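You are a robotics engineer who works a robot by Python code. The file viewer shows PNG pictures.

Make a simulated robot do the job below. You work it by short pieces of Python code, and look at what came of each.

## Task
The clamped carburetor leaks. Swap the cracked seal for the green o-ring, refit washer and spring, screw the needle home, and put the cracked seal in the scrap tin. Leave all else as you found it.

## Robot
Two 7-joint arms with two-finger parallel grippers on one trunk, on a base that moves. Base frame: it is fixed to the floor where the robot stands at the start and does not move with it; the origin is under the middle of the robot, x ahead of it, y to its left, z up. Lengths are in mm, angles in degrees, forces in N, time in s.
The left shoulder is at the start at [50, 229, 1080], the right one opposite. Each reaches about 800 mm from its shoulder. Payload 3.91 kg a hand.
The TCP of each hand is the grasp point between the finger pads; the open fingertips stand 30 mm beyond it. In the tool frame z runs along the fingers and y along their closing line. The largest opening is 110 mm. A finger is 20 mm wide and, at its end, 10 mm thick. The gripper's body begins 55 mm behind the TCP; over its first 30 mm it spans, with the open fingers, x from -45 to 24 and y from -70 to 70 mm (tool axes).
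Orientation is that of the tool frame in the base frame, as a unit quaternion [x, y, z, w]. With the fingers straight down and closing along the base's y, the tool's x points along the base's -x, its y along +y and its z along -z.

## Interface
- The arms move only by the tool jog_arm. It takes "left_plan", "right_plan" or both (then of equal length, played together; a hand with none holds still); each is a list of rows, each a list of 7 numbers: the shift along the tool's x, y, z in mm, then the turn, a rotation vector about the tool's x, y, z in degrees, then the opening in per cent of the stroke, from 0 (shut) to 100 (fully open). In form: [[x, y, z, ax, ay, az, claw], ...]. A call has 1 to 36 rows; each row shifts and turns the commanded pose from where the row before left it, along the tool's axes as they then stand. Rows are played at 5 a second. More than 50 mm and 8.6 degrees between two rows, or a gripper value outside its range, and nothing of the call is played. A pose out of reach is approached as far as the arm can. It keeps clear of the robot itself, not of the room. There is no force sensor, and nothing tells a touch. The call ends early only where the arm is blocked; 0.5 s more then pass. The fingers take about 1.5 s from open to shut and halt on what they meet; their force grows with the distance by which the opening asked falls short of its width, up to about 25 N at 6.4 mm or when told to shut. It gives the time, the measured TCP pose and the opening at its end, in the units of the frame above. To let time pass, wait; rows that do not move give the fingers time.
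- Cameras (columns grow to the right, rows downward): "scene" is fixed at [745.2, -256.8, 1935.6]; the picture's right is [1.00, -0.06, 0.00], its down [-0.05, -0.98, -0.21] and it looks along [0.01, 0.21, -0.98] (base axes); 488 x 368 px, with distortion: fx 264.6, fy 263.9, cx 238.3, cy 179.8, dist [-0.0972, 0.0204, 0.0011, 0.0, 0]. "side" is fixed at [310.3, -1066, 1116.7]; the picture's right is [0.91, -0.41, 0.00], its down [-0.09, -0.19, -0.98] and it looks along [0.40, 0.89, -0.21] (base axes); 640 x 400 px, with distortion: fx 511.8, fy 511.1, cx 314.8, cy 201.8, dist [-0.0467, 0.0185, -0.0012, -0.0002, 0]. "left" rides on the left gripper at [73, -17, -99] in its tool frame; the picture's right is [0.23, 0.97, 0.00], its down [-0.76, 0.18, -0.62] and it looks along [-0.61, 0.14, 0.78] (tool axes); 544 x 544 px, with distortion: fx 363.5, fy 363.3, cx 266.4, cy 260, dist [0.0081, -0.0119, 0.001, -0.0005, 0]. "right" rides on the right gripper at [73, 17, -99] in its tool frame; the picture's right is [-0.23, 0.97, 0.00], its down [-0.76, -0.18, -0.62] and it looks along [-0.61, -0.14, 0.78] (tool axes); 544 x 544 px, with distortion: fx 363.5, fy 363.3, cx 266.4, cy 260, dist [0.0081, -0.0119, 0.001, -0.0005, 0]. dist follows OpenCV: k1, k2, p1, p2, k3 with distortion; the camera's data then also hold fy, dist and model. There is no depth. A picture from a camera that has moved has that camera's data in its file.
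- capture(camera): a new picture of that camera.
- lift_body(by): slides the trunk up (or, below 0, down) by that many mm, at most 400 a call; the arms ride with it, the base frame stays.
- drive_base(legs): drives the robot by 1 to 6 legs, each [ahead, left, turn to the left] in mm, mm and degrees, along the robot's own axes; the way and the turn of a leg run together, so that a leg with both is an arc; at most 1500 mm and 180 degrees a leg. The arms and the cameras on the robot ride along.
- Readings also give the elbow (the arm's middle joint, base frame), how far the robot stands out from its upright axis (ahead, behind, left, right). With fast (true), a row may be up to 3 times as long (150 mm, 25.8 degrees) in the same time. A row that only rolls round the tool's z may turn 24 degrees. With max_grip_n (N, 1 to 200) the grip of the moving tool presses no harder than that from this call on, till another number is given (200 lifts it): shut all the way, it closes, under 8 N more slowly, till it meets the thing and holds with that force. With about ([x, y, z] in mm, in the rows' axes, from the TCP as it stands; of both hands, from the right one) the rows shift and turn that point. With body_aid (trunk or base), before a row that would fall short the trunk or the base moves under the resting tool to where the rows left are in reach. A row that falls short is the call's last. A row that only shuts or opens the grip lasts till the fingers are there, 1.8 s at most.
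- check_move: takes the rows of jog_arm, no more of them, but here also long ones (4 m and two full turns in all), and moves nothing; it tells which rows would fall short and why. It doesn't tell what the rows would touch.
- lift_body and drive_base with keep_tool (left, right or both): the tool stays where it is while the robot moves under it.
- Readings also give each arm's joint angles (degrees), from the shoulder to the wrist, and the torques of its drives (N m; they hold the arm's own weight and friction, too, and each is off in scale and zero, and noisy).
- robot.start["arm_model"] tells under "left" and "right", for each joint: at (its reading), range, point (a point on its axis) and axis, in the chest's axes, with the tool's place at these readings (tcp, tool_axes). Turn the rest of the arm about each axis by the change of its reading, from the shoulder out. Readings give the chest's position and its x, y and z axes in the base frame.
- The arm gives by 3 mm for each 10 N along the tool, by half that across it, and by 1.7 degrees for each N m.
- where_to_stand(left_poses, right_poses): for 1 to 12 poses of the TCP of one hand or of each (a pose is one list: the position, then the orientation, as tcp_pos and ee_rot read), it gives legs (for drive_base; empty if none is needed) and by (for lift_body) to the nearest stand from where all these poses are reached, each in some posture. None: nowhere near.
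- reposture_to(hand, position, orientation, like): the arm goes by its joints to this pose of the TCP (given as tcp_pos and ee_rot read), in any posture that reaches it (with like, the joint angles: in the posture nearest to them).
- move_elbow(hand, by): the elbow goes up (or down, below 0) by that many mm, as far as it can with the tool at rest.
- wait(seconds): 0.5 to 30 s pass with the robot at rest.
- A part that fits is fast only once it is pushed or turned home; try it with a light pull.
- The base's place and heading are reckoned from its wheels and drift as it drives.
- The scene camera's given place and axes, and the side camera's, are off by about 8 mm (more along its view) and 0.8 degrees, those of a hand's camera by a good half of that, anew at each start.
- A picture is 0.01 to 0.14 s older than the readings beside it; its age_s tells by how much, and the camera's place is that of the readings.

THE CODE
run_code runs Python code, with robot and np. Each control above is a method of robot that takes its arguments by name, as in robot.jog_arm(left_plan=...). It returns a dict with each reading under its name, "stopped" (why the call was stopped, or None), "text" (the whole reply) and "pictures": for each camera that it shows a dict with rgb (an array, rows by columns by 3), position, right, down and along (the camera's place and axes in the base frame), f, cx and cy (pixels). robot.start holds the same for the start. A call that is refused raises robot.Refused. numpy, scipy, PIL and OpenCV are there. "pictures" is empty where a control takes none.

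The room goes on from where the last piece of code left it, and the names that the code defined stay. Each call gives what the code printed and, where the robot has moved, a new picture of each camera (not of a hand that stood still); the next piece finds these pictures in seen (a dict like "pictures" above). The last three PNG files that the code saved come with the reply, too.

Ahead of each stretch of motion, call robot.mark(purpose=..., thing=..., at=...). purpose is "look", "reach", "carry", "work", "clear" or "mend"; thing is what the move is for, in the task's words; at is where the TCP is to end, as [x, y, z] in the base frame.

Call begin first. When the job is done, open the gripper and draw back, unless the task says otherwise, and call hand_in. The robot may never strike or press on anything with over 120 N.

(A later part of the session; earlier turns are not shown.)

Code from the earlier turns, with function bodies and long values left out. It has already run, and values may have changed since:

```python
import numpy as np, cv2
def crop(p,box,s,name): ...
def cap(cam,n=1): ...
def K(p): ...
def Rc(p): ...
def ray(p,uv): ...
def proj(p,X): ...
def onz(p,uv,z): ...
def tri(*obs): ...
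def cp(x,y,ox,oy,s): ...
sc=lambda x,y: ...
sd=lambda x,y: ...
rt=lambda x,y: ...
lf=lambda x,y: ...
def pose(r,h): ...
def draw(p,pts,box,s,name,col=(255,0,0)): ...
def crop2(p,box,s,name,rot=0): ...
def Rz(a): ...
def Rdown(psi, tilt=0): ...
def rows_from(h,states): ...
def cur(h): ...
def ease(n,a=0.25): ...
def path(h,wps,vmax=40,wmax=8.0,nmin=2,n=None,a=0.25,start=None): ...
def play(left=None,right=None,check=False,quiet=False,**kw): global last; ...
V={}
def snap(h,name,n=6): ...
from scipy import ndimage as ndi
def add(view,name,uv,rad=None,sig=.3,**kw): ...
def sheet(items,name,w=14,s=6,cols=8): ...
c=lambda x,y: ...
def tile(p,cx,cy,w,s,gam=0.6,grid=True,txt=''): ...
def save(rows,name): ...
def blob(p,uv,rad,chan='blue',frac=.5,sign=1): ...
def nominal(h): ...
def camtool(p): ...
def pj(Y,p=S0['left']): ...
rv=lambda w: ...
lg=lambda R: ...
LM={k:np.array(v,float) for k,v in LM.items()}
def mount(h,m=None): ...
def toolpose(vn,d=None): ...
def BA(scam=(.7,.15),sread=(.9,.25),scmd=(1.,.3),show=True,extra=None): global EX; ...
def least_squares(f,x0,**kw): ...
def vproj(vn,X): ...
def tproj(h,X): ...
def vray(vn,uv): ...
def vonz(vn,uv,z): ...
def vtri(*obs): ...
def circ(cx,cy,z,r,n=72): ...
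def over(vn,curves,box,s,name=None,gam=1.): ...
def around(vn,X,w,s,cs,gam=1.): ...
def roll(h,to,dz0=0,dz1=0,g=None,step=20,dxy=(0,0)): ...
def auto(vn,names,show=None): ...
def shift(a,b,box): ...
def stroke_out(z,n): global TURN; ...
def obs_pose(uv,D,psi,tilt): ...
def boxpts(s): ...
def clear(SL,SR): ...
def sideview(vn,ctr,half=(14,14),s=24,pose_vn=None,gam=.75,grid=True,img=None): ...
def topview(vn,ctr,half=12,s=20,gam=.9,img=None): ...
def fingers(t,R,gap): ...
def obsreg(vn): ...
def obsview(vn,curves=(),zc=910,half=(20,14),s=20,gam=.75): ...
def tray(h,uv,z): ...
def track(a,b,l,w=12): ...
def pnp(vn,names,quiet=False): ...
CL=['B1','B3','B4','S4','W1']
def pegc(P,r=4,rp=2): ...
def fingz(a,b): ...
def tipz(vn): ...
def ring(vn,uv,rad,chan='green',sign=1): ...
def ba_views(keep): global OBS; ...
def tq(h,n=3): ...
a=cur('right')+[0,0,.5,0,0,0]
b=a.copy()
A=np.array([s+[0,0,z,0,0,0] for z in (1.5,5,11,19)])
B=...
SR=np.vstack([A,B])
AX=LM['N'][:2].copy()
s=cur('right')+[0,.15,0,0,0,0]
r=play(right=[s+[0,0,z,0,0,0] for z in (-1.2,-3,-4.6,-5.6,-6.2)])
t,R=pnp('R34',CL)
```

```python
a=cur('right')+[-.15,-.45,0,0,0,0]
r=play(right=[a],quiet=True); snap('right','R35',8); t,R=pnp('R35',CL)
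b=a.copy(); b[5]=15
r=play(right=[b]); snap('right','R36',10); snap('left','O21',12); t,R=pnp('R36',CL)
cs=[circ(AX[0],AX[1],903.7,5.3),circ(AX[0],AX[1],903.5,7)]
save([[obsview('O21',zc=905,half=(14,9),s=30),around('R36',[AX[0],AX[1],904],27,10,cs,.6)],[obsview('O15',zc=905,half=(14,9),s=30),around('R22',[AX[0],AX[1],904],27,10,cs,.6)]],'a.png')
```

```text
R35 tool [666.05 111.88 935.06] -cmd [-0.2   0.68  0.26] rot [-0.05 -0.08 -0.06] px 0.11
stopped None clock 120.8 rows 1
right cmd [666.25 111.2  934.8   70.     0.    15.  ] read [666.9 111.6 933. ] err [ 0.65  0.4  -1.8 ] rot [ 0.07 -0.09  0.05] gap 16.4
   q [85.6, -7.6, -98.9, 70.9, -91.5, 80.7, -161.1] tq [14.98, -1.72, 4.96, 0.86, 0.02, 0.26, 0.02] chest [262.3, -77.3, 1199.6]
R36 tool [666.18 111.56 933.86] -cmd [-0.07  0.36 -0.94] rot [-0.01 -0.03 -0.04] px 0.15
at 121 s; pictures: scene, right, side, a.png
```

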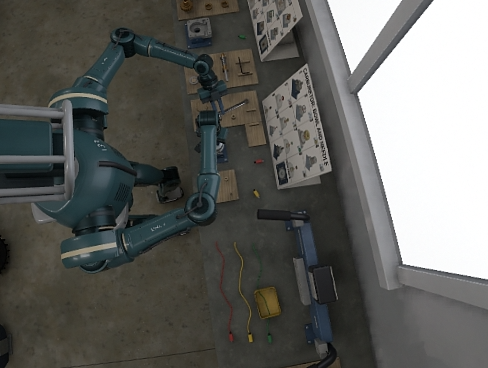

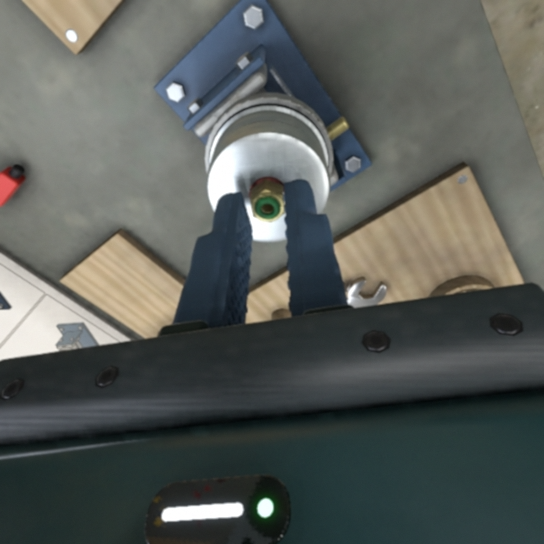

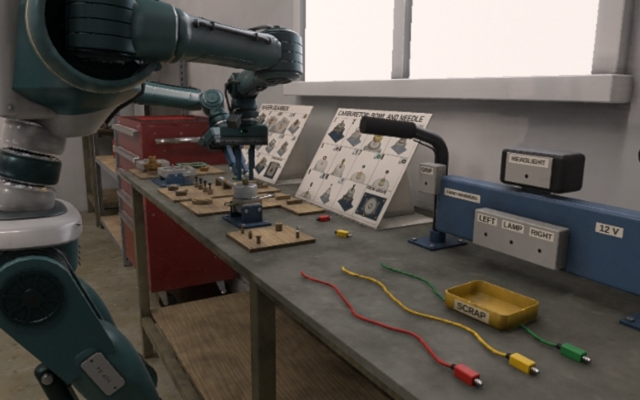

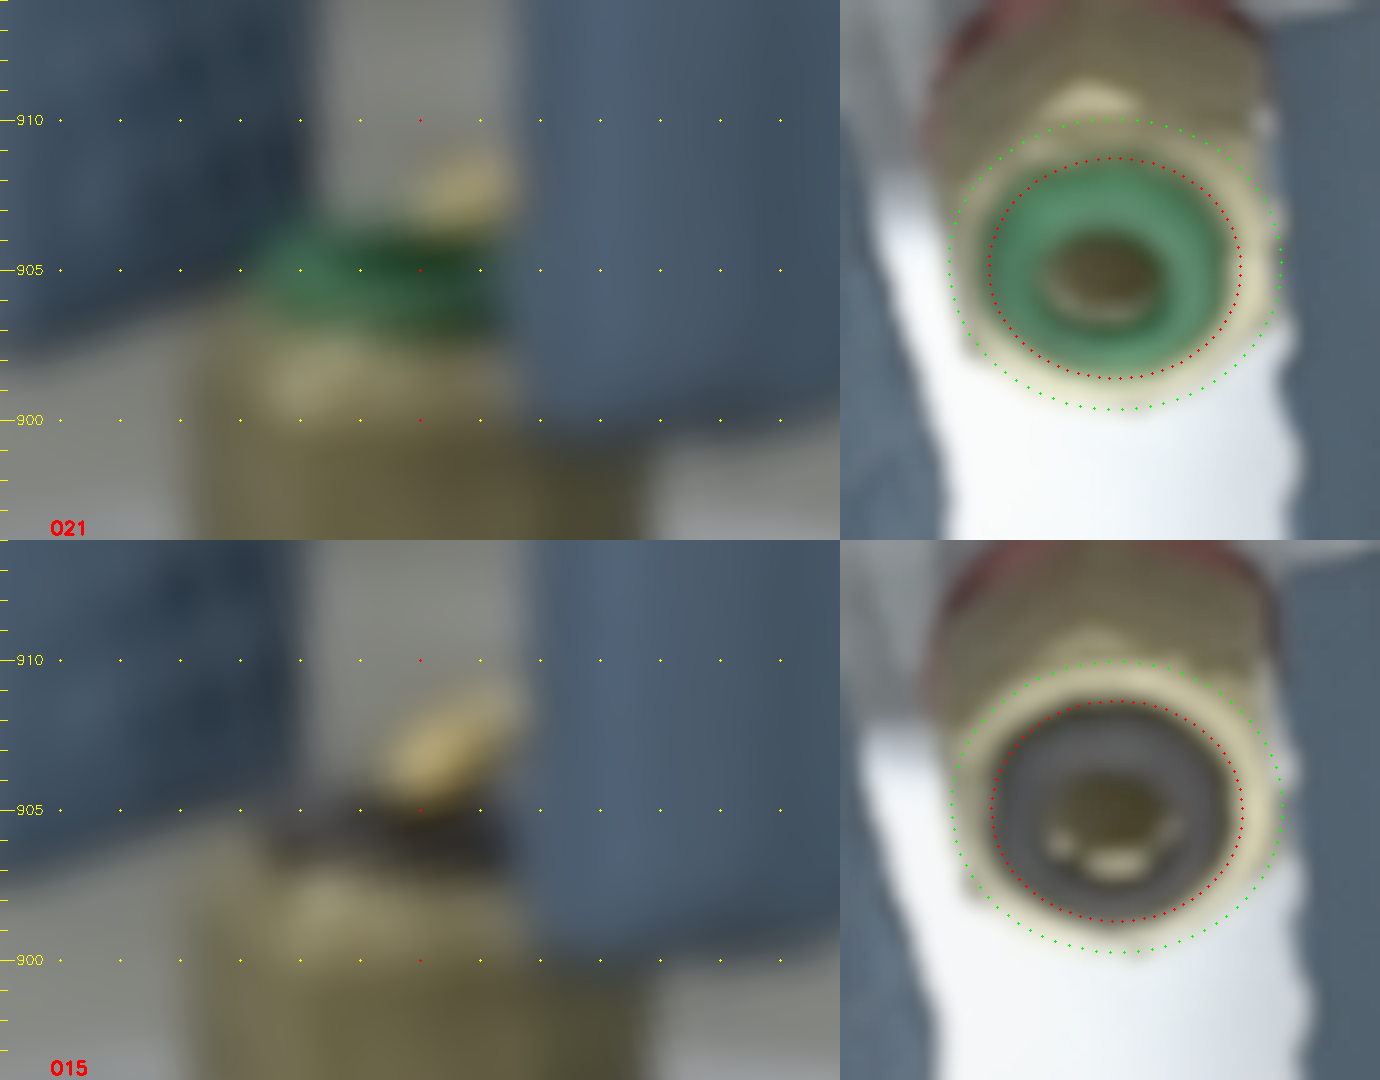

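```python
robot.mark(purpose="work",thing="green o-ring",at=[666.3,111.2,936])
s=cur('right'); r=play(right=[s+[0,0,z,0,0,0] for z in (2,4.5,6)])
snap('right','R37',12); snap('left','O22',16); t,R=pnp('R37',CL)
save([[obsview('O22',zc=905,half=(14,9),s=30),around('R37',[AX[0],AX[1],904],27,10,cs,.6)],[obsview('O9',zc=905,half=(14,9),s=30),around('R17',[AX[0],AX[1],904],27,10,cs,.6)]],'a.png')
```

```text
stopped None clock 121.7 rows 3
right cmd [666.25 111.2  940.8   70.     0.    15.  ] read [666.4 112.3 940.7] err [ 0.15  1.1  -0.1 ] rot [ 0.07 -0.09  0.05] gap 16.4
   q [86.2, -7.5, -98.5, 71.3, -91.1, 81.2, -160.9] tq [15.73, -0.5, 5.6, 1.19, 0.02, 0.41, 0.03] chest [262.3, -77.3, 1199.7]
R37 tool [665.89 111.66 939.99] -cmd [-0.36  0.46 -0.81] rot [-0.06  0.01 -0.  ] px 0.17
at 122 s; pictures: scene, right, side, a.png
```

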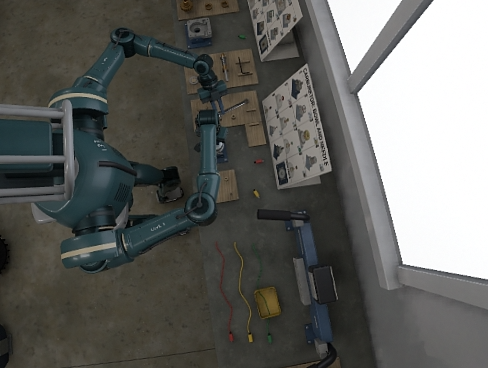

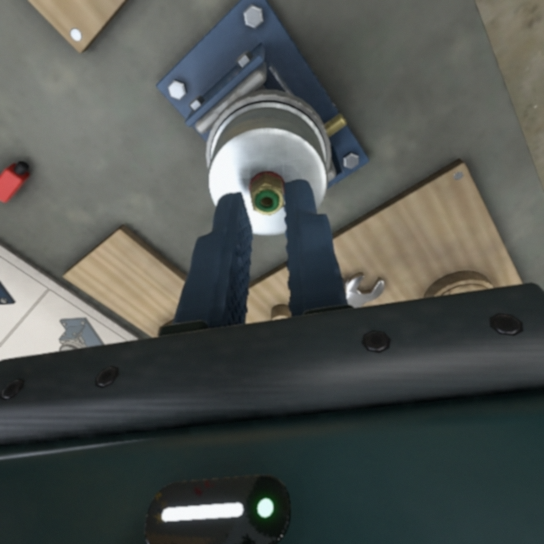

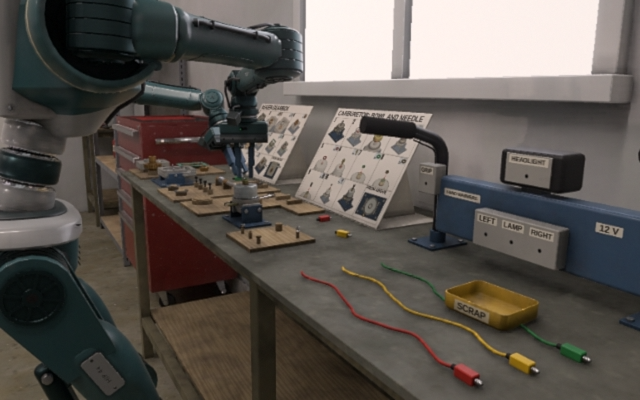

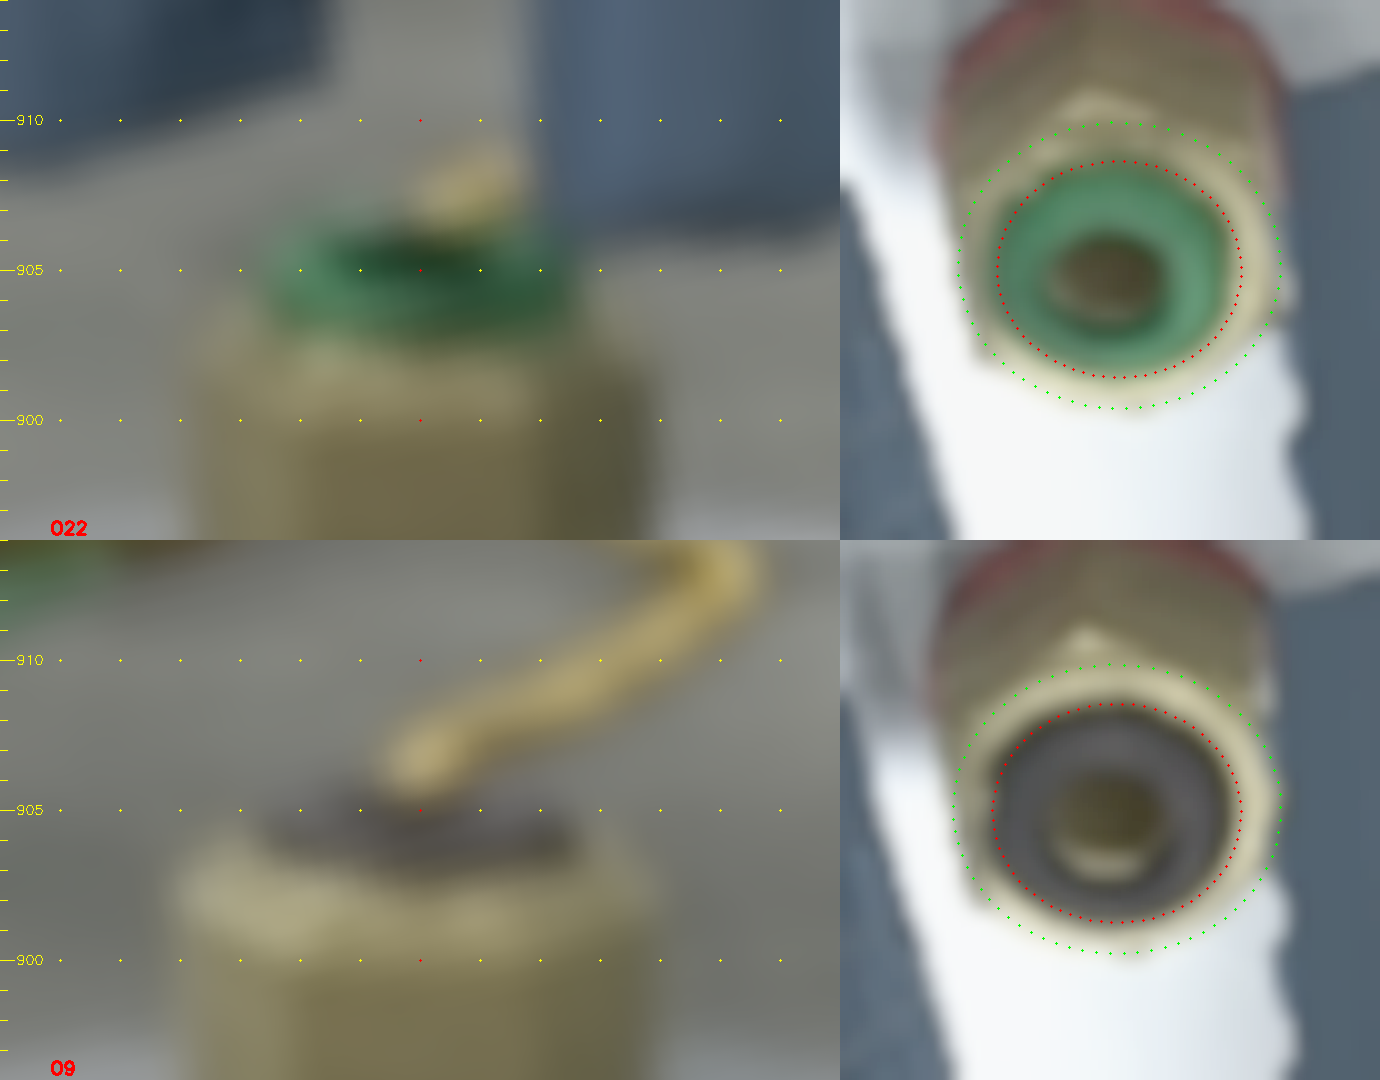

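```python
s=cur('right'); s[5]=0; x,y=s[0]+.1,s[1]
rows=[s,[x,y,939.3,70,0,0],[x,y,938.2,70,0,0],[x,y+.3,937.4,70,0,0],[x,y+.6,936.8,70,0,0],[x,y+.7,936.0,70,0,0],[x,y+.7,935.0,70,0,0]]
r=play(right=rows,max_grip_n=5); snap('right','R38',8); snap('left','O23',16); t,R=pnp('R38',CL)
save([[obsview('O23',zc=905,half=(14,9),s=30),obsview('O22',zc=905,half=(14,9),s=30)]],'a.png')
```

```text
stopped None clock 123.9 rows 7
right cmd [666.35 111.9  935.    70.     0.     0.  ] read [667.  112.1 937. ] err [0.65 0.2  2.  ] rot [ 0.07 -0.09  0.05] gap 0.0
   q [85.8, -7.7, -98.7, 70.8, -91.3, 81.0, -161.1] tq [12.86, -1.4, 3.63, 0.71, -0.19, -0.05, 0.07] chest [262.1, -77.5, 1199.7]
R38 tool [665.95 112.41 936.8 ] -cmd [-0.4   0.51  1.8 ] rot [-0.03 -0.01 -0.03] px 0.14
at 124 s; pictures: scene, right, side, a.png
```

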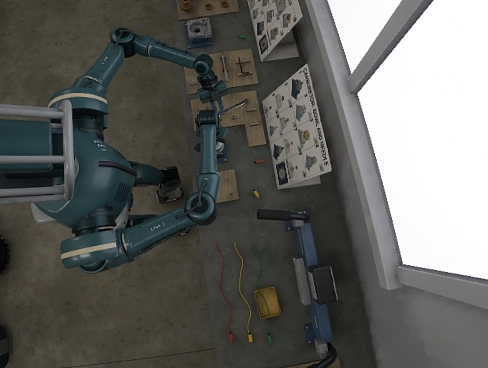

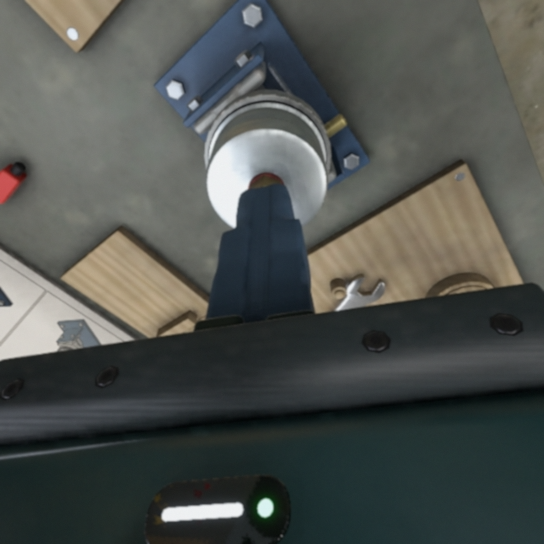

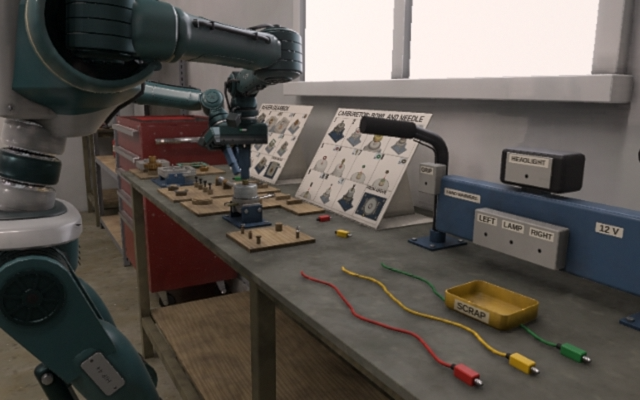

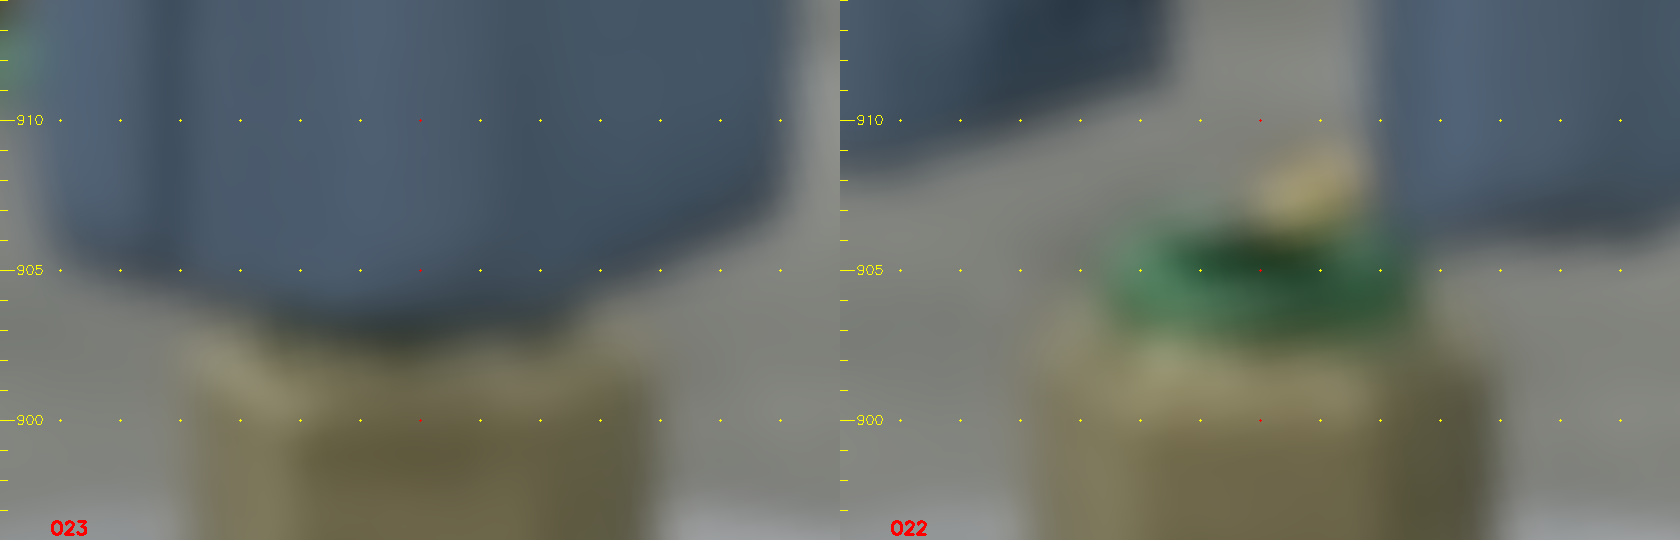

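```python
robot.mark(purpose="clear",thing="green o-ring",at=[666.3,111.9,950])
s=cur('right'); rows=[s+[0,0,2.5,0,0,0],s+[0,0,6,0,0,0],s+[0,0,10,0,0,8],s+[0,0,13,0,0,16],s+[0,0,14,0,0,16]]
r=play(right=rows); snap('right','R39',12); snap('left','O24',16); t,R=pnp('R39',CL)
save([[obsview('O24',zc=905,half=(14,9),s=30),around('R39',[AX[0],AX[1],904],27,10,cs,.6)],[obsview('O9',zc=905,half=(14,9),s=30),around('R13',[AX[0],AX[1],904],27,10,cs,.6)]],'a.png')
```

```text
stopped None clock 125.2 rows 5
right cmd [666.35 111.9  949.    70.     0.    16.  ] read [666.5 112.8 948.2] err [ 0.15  0.9  -0.8 ] rot [ 0.07 -0.09  0.05] gap 18.0
   q [87.0, -7.5, -97.8, 71.4, -90.5, 82.1, -161.0] tq [14.76, -1.14, 4.94, 0.25, 0.03, 0.31, 0.02] chest [262.3, -77.3, 1199.7]
R39 tool [666.26 112.32 948.86] -cmd [-0.09  0.42 -0.14] rot [-0.04  0.01  0.  ] px 0.16
at 125 s; pictures: scene, right, side, a.png
```

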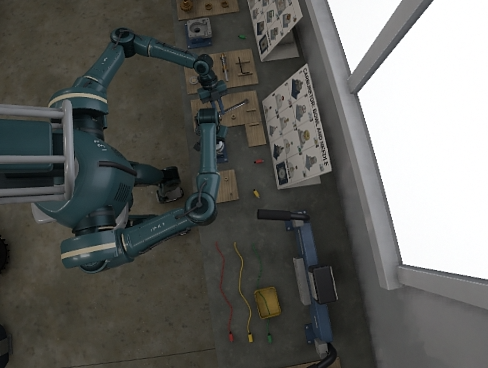

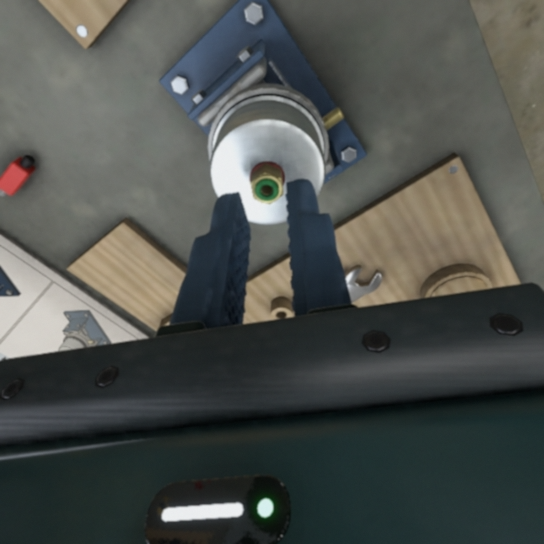

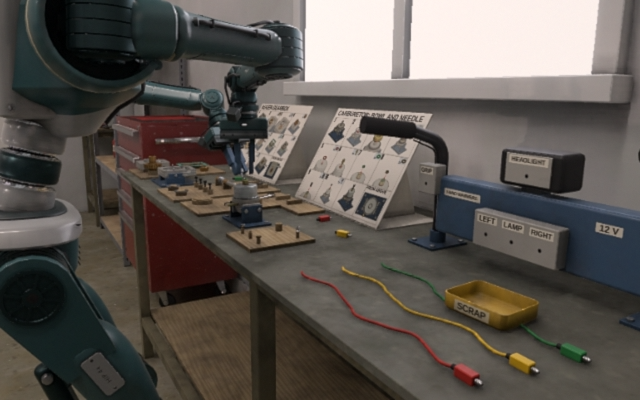

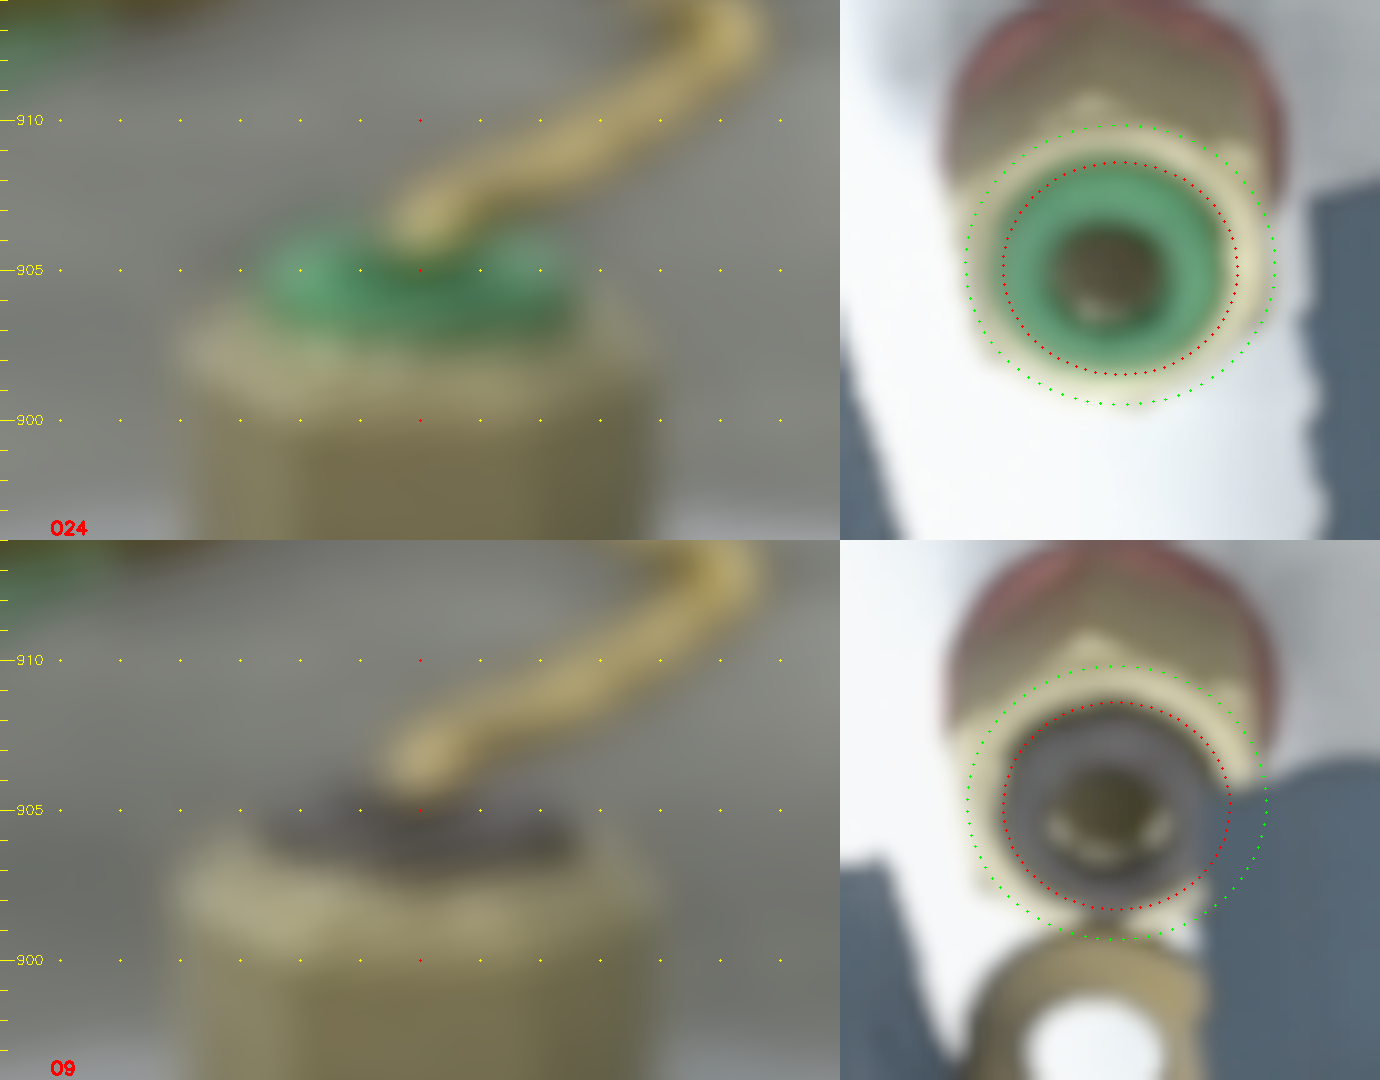

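```python
def wring(vn,X,rad):
    f=V[vn]['f32']; g=(f[...,1]-f[...,2])/(f[...,1]+f[...,2]+1)-(f[...,0]-f[...,1])/(f[...,1]+f[...,0]+1)
    u,v=vproj(vn,X)
    for it in range(3):
        xs=np.arange(-rad,rad+.01,.25); X_,Y=np.meshgrid(xs,xs); w=ndi.map_coordinates(g,[v+Y,u+X_],order=3); rr=np.hypot(X_,Y)
        m=(w>(np.median(w[(rr>rad*.9)&(rr<rad)])+np.percentile(w,80))/2)&(rr<rad); m=ndi.binary_fill_holes(m); u,v=u+X_[m].mean(),v+Y[m].mean()
    return np.array([u,v])
X0=np.array([627,-103.2,822.5]); ob=[(v,wring(v,X0,rad)) for v,rad in [('R16',18),('R26',24),('R29',24),('R28',24)]]
print(ob); WA,e=vtri(*ob); print(WA,e)
save([[around(v,WA,24,8,[circ(*WA,6),circ(*WA,2.85)],.8) for v in ['R16','R26','R29']]],'a.png')
```

```text
[('R16', array([267.11, 209.72])), ('R26', array([66.9, 96.9])), ('R29', array([148.87, 136.37])), ('R28', array([ 55.75, 101.17]))]
[ 627.41 -103.08  822.01] [0.18, 0.02, 0.03, 0.14]
at 125 s; pictures: a.png
```

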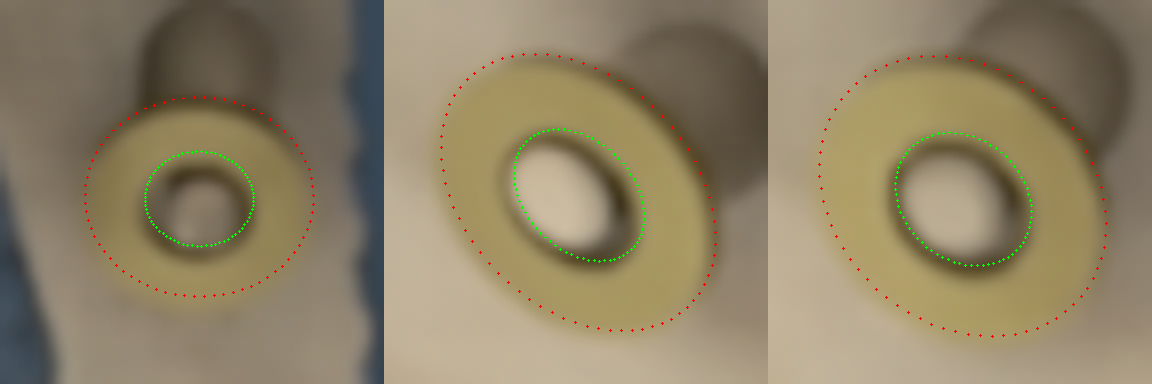

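```python
robot.mark(purpose="reach",thing="washer",at=[627.4,-103.3,852.7])
SR=path('right',[[657,60,950,70,0,16],[632,-75,900,70,0,16],[627.35,-103.5,868,70,0,16],[627.35,-103.5,852.8,70,0,16]],vmax=28)
print(SR[-5:].round(1))
r=play(right=SR); snap('right','R40',10); t,R=pnp('R40',['S2','S3']); print('washer in tool',R.T@(WA-t))
save([[tile(V['R16'],268,203,33,10,gam=.7),tile(V['R40'],268,203,33,10,gam=.7)]],'a.png')
```

```text
[[ 632.6  -71.8  902.1   70.     0.    16. ]
 [ 629.   -93.5  885.8   70.     0.    16. ]
 [ 627.4 -103.5  868.9   70.     0.    16. ]
 [ 627.4 -103.5  857.1   70.     0.    16. ]
 [ 627.4 -103.5  852.8   70.     0.    16. ]]
stopped None clock 128.2 rows 13
right cmd [ 627.35 -103.5   852.8    70.      0.     16.  ] read [ 626.7 -103.4  853.3] err [-0.65  0.1   0.5 ] rot [-0.09 -0.07  0.05] gap 18.0
   q [80.4, 29.8, -110.0, 112.7, -108.2, 71.0, -152.6] tq [12.72, -1.17, 4.58, 1.97, 0.0, 0.22, 0.06] chest [262.3, -77.3, 1199.7]
R40 tool [ 627.14 -103.04  852.46] -cmd [-0.21  0.46 -0.34] rot [-0.1   0.   -0.02] px 0.12
washer in tool [-0.11 -0.25 30.45]
at 128 s; pictures: scene, right, side, a.png
```

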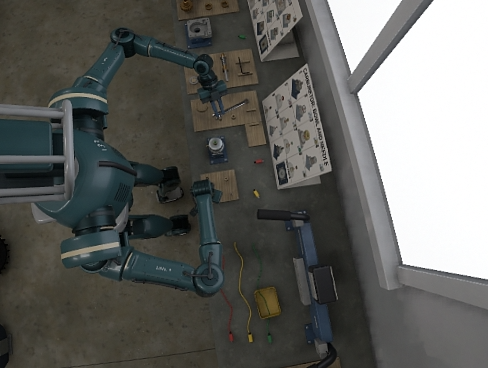

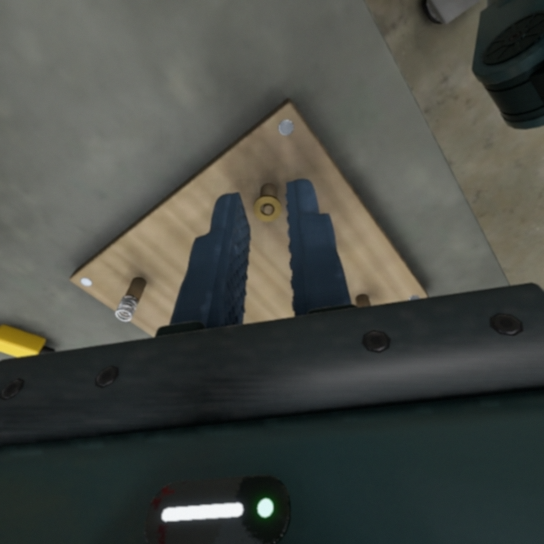

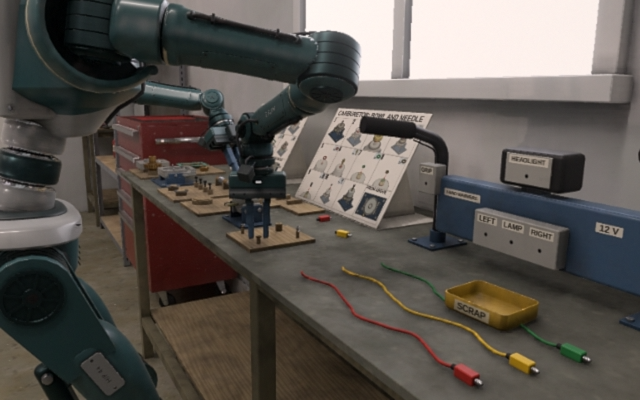

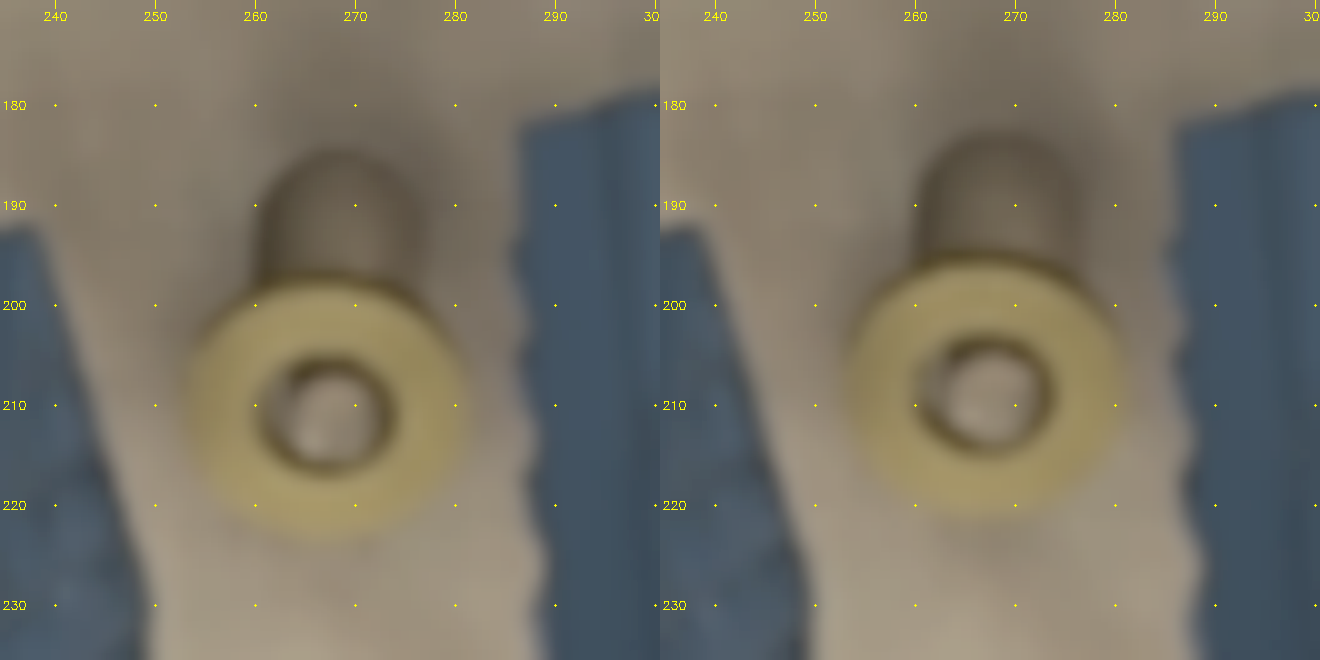

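```python
s=cur('right'); s[5]=0
r=play(right=[s],max_grip_n=5); snap('right','R41',8)
assert 10.8<r['right_finger_gap']<12.3
robot.mark(purpose="carry",thing="washer",at=[666.2,111.3,936.5])
A=np.array([s+[0,0,z,0,0,0] for z in (1.5,4.5,9)])
B=path('right',[[627.6,-102.5,876,70,0,0],[635,-60,915,70,0,0],[660,75,962,70,0,0],[666.2,111.2,952,70,0,0],[666.2,111.2,941.5,70,0,0]],vmax=24,start=A[-1],a=.2)
r=play(right=np.vstack([A,B])); snap('right','R42',10); snap('left','O25',12); t,R=pnp('R42',CL)
save([[obsview('O25',fingers(t-[0,0,.8],R,r['right_finger_gap']),zc=907,half=(14,10),s=30),tile(V['R42'],268,200,30,10,gam=.7)],[np.zeros((600,840,3),np.uint8),tile(V['R41'],268,200,30,10,gam=.7)]],'a.png')
```

```text
stopped None clock 129.2 rows 1
right cmd [ 627.35 -103.5   852.8    70.      0.      0.  ] read [ 627.1 -103.2  853.2] err [-0.25  0.3   0.4 ] rot [-0.07  0.09  0.05] gap 11.2
   q [80.4, 29.8, -109.9, 112.6, -108.0, 71.0, -152.8] tq [13.19, -1.16, 5.09, 2.3, -0.12, 0.3, 0.03] chest [262.3, -77.3, 1199.7]
stopped None clock 133.1 rows 17
right cmd [666.2 111.2 941.5  70.    0.    0. ] read [665.9 111.3 940.7] err [-0.3  0.1 -0.8] rot [-0.07  0.09  0.05] gap 11.2
   q [86.4, -7.5, -98.6, 71.0, -90.7, 81.2, -161.3] tq [15.14, -1.19, 4.69, 1.4, -0.02, 0.16, 0.04] chest [262.4, -77.4, 1199.6]
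R42 tool [666.7  111.53 940.54] -cmd [ 0.5   0.33 -0.96] rot [-0.12  0.05  0.02] px 0.1
at 133 s; pictures: scene, right, side, a.png
```

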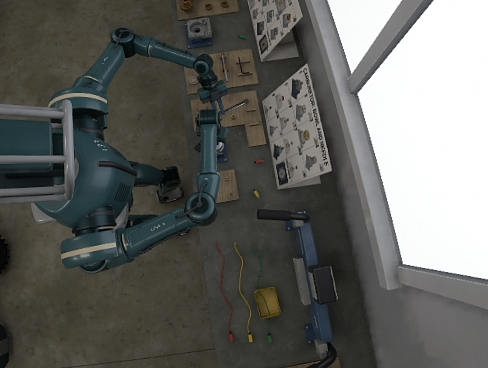

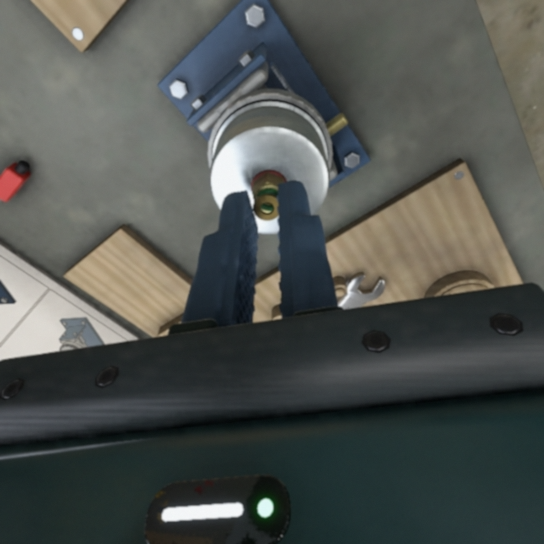

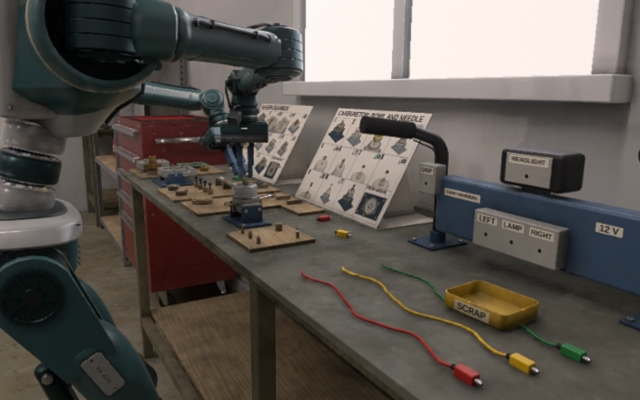

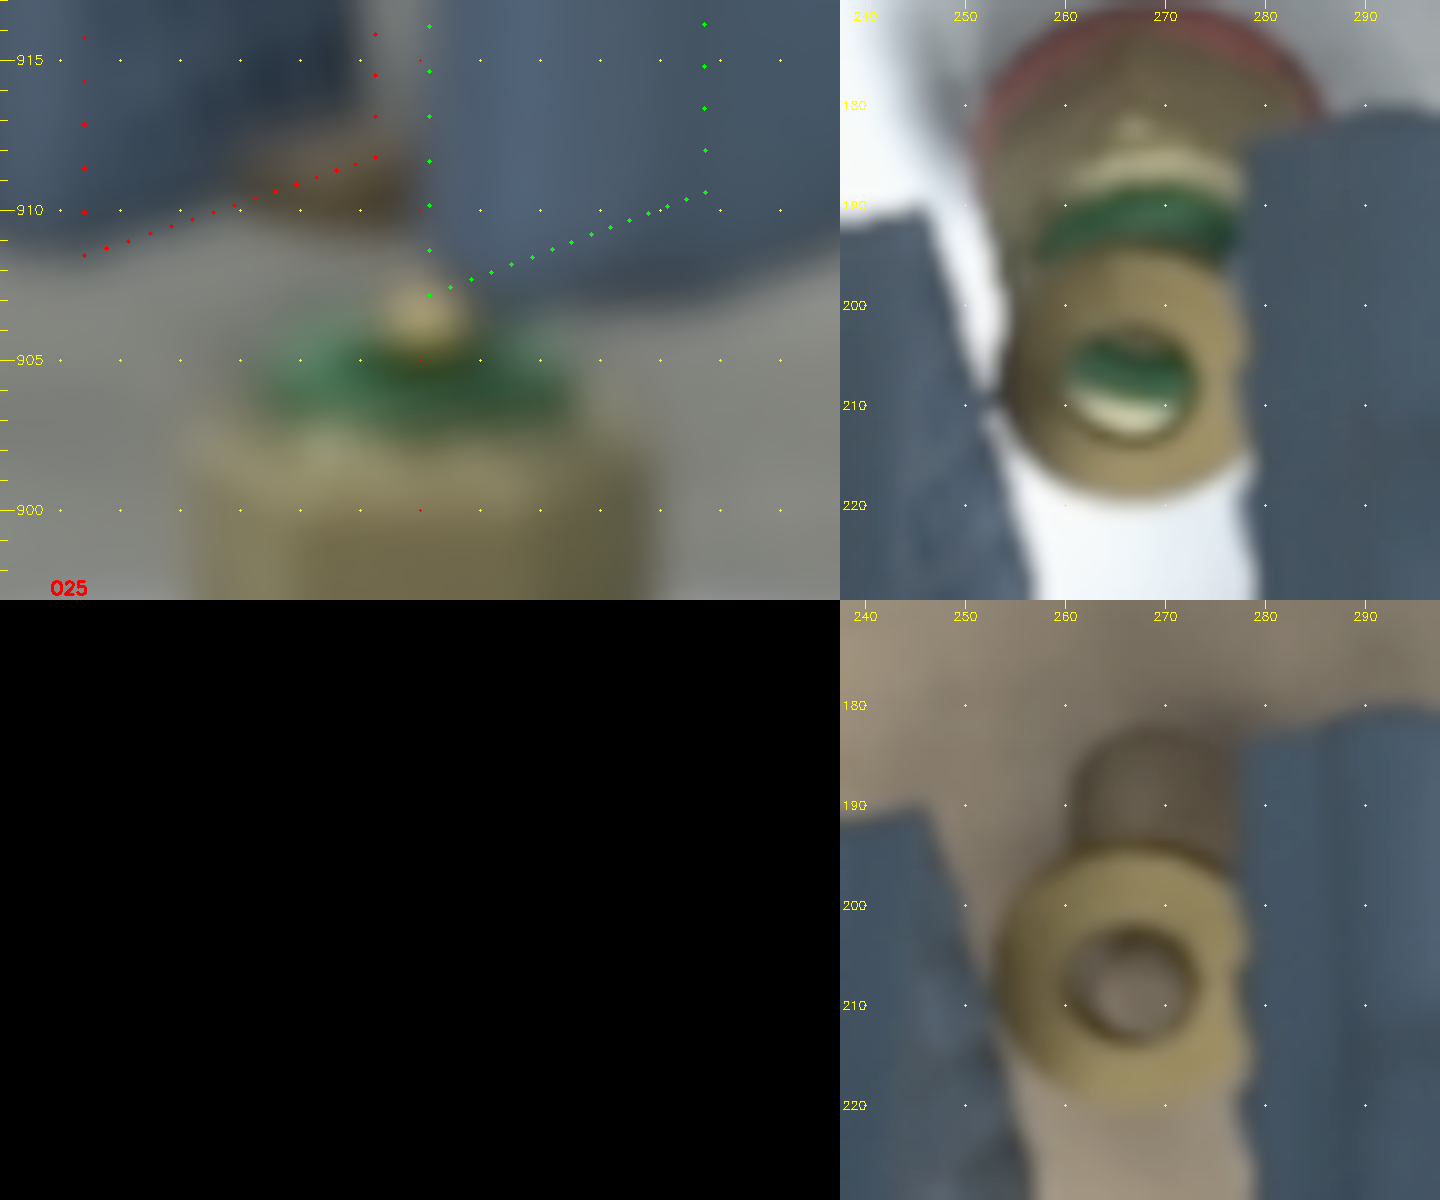

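```python
def hole(vn,uv,rad,sign=-1):
    f=V[vn]['f32']; g=f[...,0]*sign; u,v=uv
    for it in range(3):
        xs=np.arange(-rad,rad+.01,.25); X_,Y=np.meshgrid(xs,xs); w=ndi.map_coordinates(g,[v+Y,u+X_],order=3); rr=np.hypot(X_,Y)
        ring_=np.median(w[(rr>rad*.85)&(rr<rad)]); m=(w>(ring_+np.percentile(w[rr<rad],85))/2)&(rr<rad); m=ndi.binary_fill_holes(m); u,v=u+X_[m].mean(),v+Y[m].mean()
    return np.array([u,v])
for v in ['R6','R10','R11']:
    if v!='R6': pnp(v,CL,quiet=True)
    uv=hole(v,vproj(v,[AX[0],AX[1],906.8]),9.5 if v!='R6' else 8.5); print(v,uv,vonz(v,uv,906.3),vonz(v,uv,906.8))
t,R=toolpose('R42')
for z in (28.4,28.9): w=tray('right',(266.8,208.2),z); print(z,w,t+R@w)
print(AX)
```

```text
R6 [268.21 180.46] [666.23 112.08 906.3 ] [666.09 111.88 906.8 ]
R10 [267.12 204.52] [666.24 112.01 906.3 ] [666.08 111.78 906.8 ]
R11 [267.78 210.02] [666.28 111.96 906.3 ] [666.11 111.71 906.8 ]
28.4 [ 0.69 -0.06 28.4 ] [666.5  110.8  912.14]
28.9 [ 0.41 -0.13 28.9 ] [666.66 111.04 911.64]
[666.   111.72]
at 133 s; pictures: none, as the robot has not moved
```

```python
rows=[[666.25,111.7,940.3,70,0,0],[666.3,111.95,938.8,70,0,0],[666.3,111.95,937.3,70,0,0],[666.3,111.95,936.2,70,0,0]]
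r=play(right=rows); snap('right','R43',10); snap('left','O26',12); t,R=pnp('R43',CL); print('washer',t+R@tray('right',(266.8,208.2),28.4))
cw=[circ(666.1,111.75,906.8,6),circ(666.1,111.75,906.8,2.85)]
save([[obsview('O26',zc=905,half=(14,9),s=30),around('R43',[AX[0],AX[1],905],27,10,cw,.6)],[obsview('O7',zc=905,half=(14,9),s=30),tile(V['R43'],268,205,27,10,gam=.6)]],'a.png')
```

```text
stopped None clock 134.1 rows 4
right cmd [666.3  111.95 936.2   70.     0.     0.  ] read [666.4 112.1 936.3] err [0.1  0.15 0.1 ] rot [-0.07  0.09  0.05] gap 11.2
   q [85.9, -7.8, -98.9, 70.6, -91.0, 80.8, -161.4] tq [14.62, -1.77, 5.24, 0.71, -0.07, 0.2, -0.09] chest [262.3, -77.3, 1199.6]
R43 tool [666.69 112.5  935.93] -cmd [ 0.39  0.55 -0.27] rot [-0.07  0.1   0.02] px 0.11
washer [666.45 111.8  907.53]
at 134 s; pictures: scene, right, side, a.png
```

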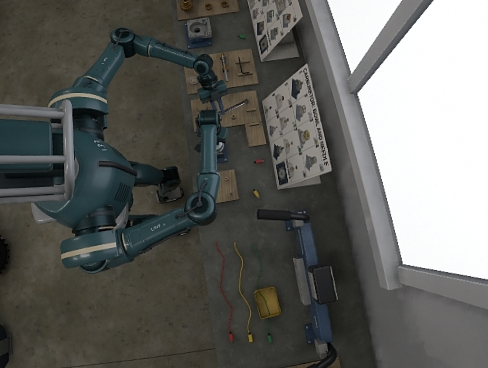

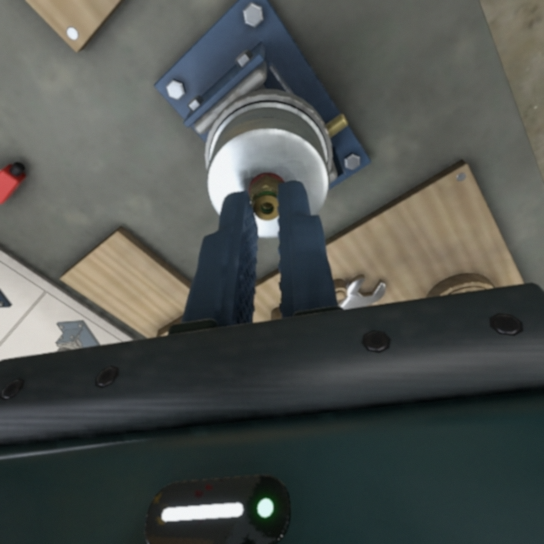

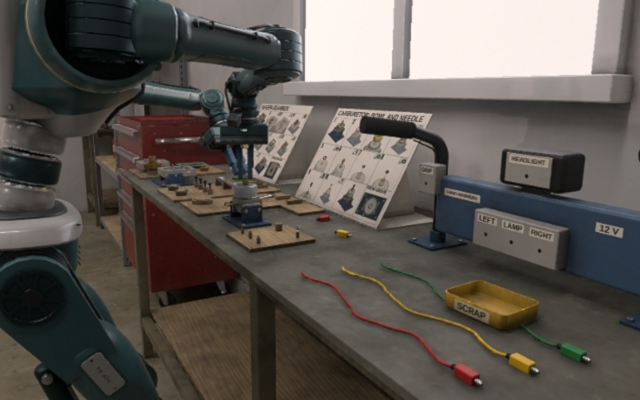

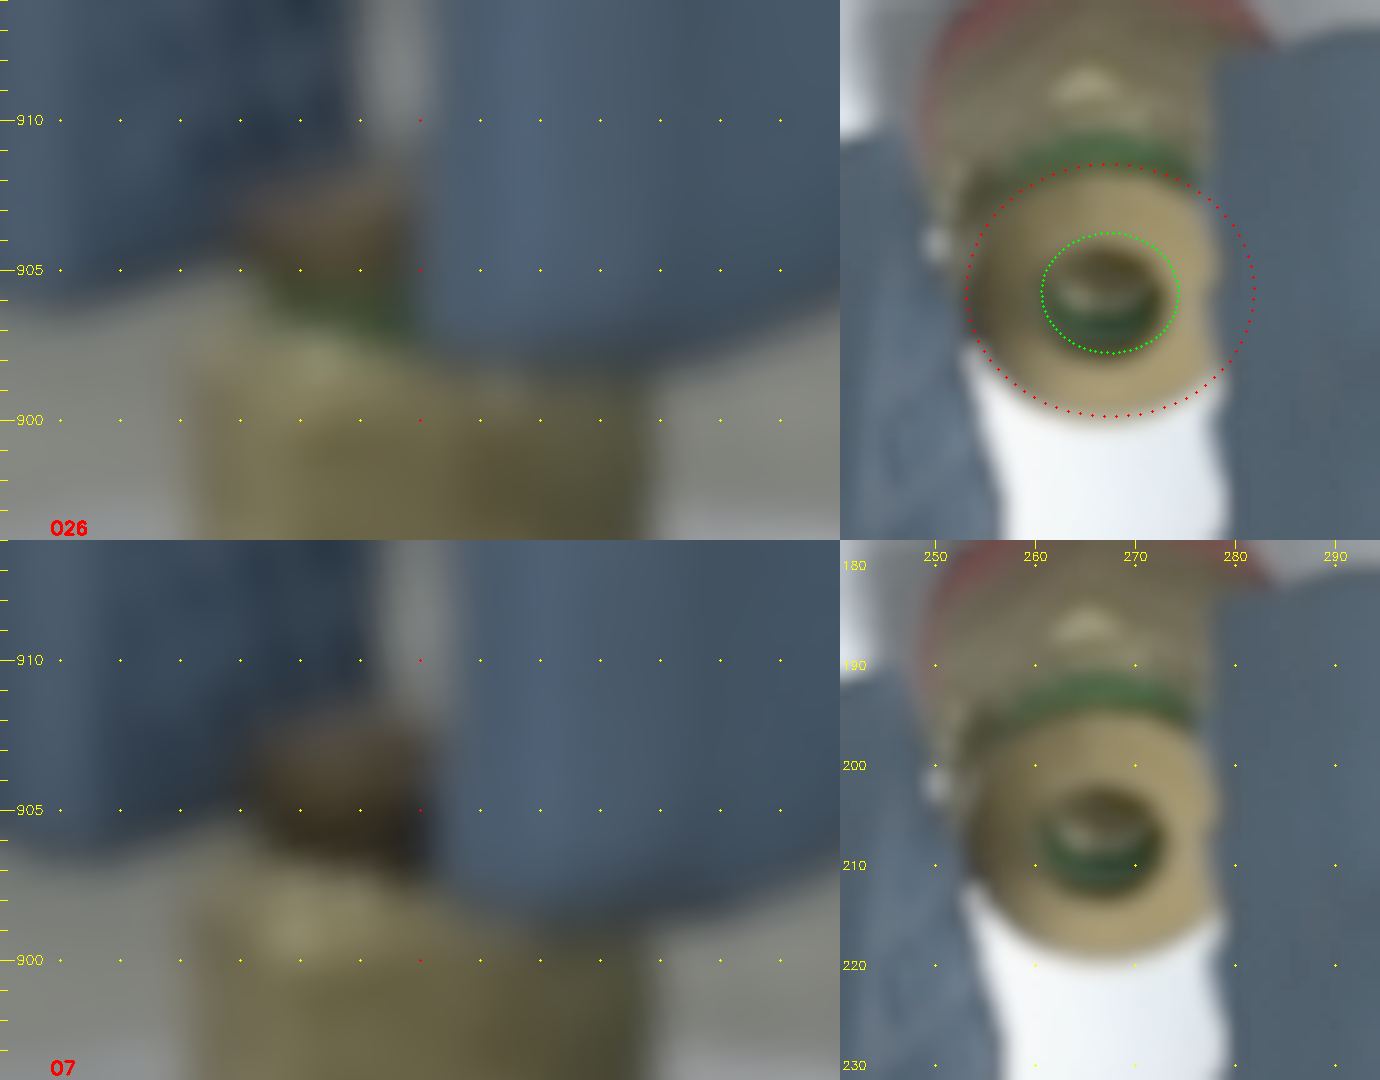

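```python
r=play(right=[[665.95,111.95,936.0,70,0,0],[665.95,111.95,935.3,70,0,0]]); snap('right','R44',10); snap('left','O27',12); t,R=pnp('R44',CL); print('washer',t+R@tray('right',(266.8,208.2),28.4))
print(shift('R43','R44',(256,196,276,219)))
save([[obsview('O27',zc=905,half=(14,9),s=30),around('R44',[AX[0],AX[1],905],27,10,cw,.6)]],'a.png')
```

```text
stopped None clock 134.6 rows 2
right cmd [665.95 111.95 935.3   70.     0.     0.  ] read [666.4 112.1 936.2] err [0.45 0.15 0.9 ] rot [-0.07  0.09  0.05] gap 11.2
   q [85.9, -7.8, -99.0, 70.5, -91.0, 80.8, -161.4] tq [13.88, -2.14, 4.2, 0.38, -0.17, 0.11, 0.05] chest [262.3, -77.3, 1199.6]
R44 tool [666.73 112.52 935.75] -cmd [0.78 0.57 0.45] rot [-0.06  0.09  0.04] px 0.16
washer [666.5  111.82 907.35]
(array([0.01, 0.01], dtype=float32), 0.998)
at 135 s; pictures: scene, side, a.png
```

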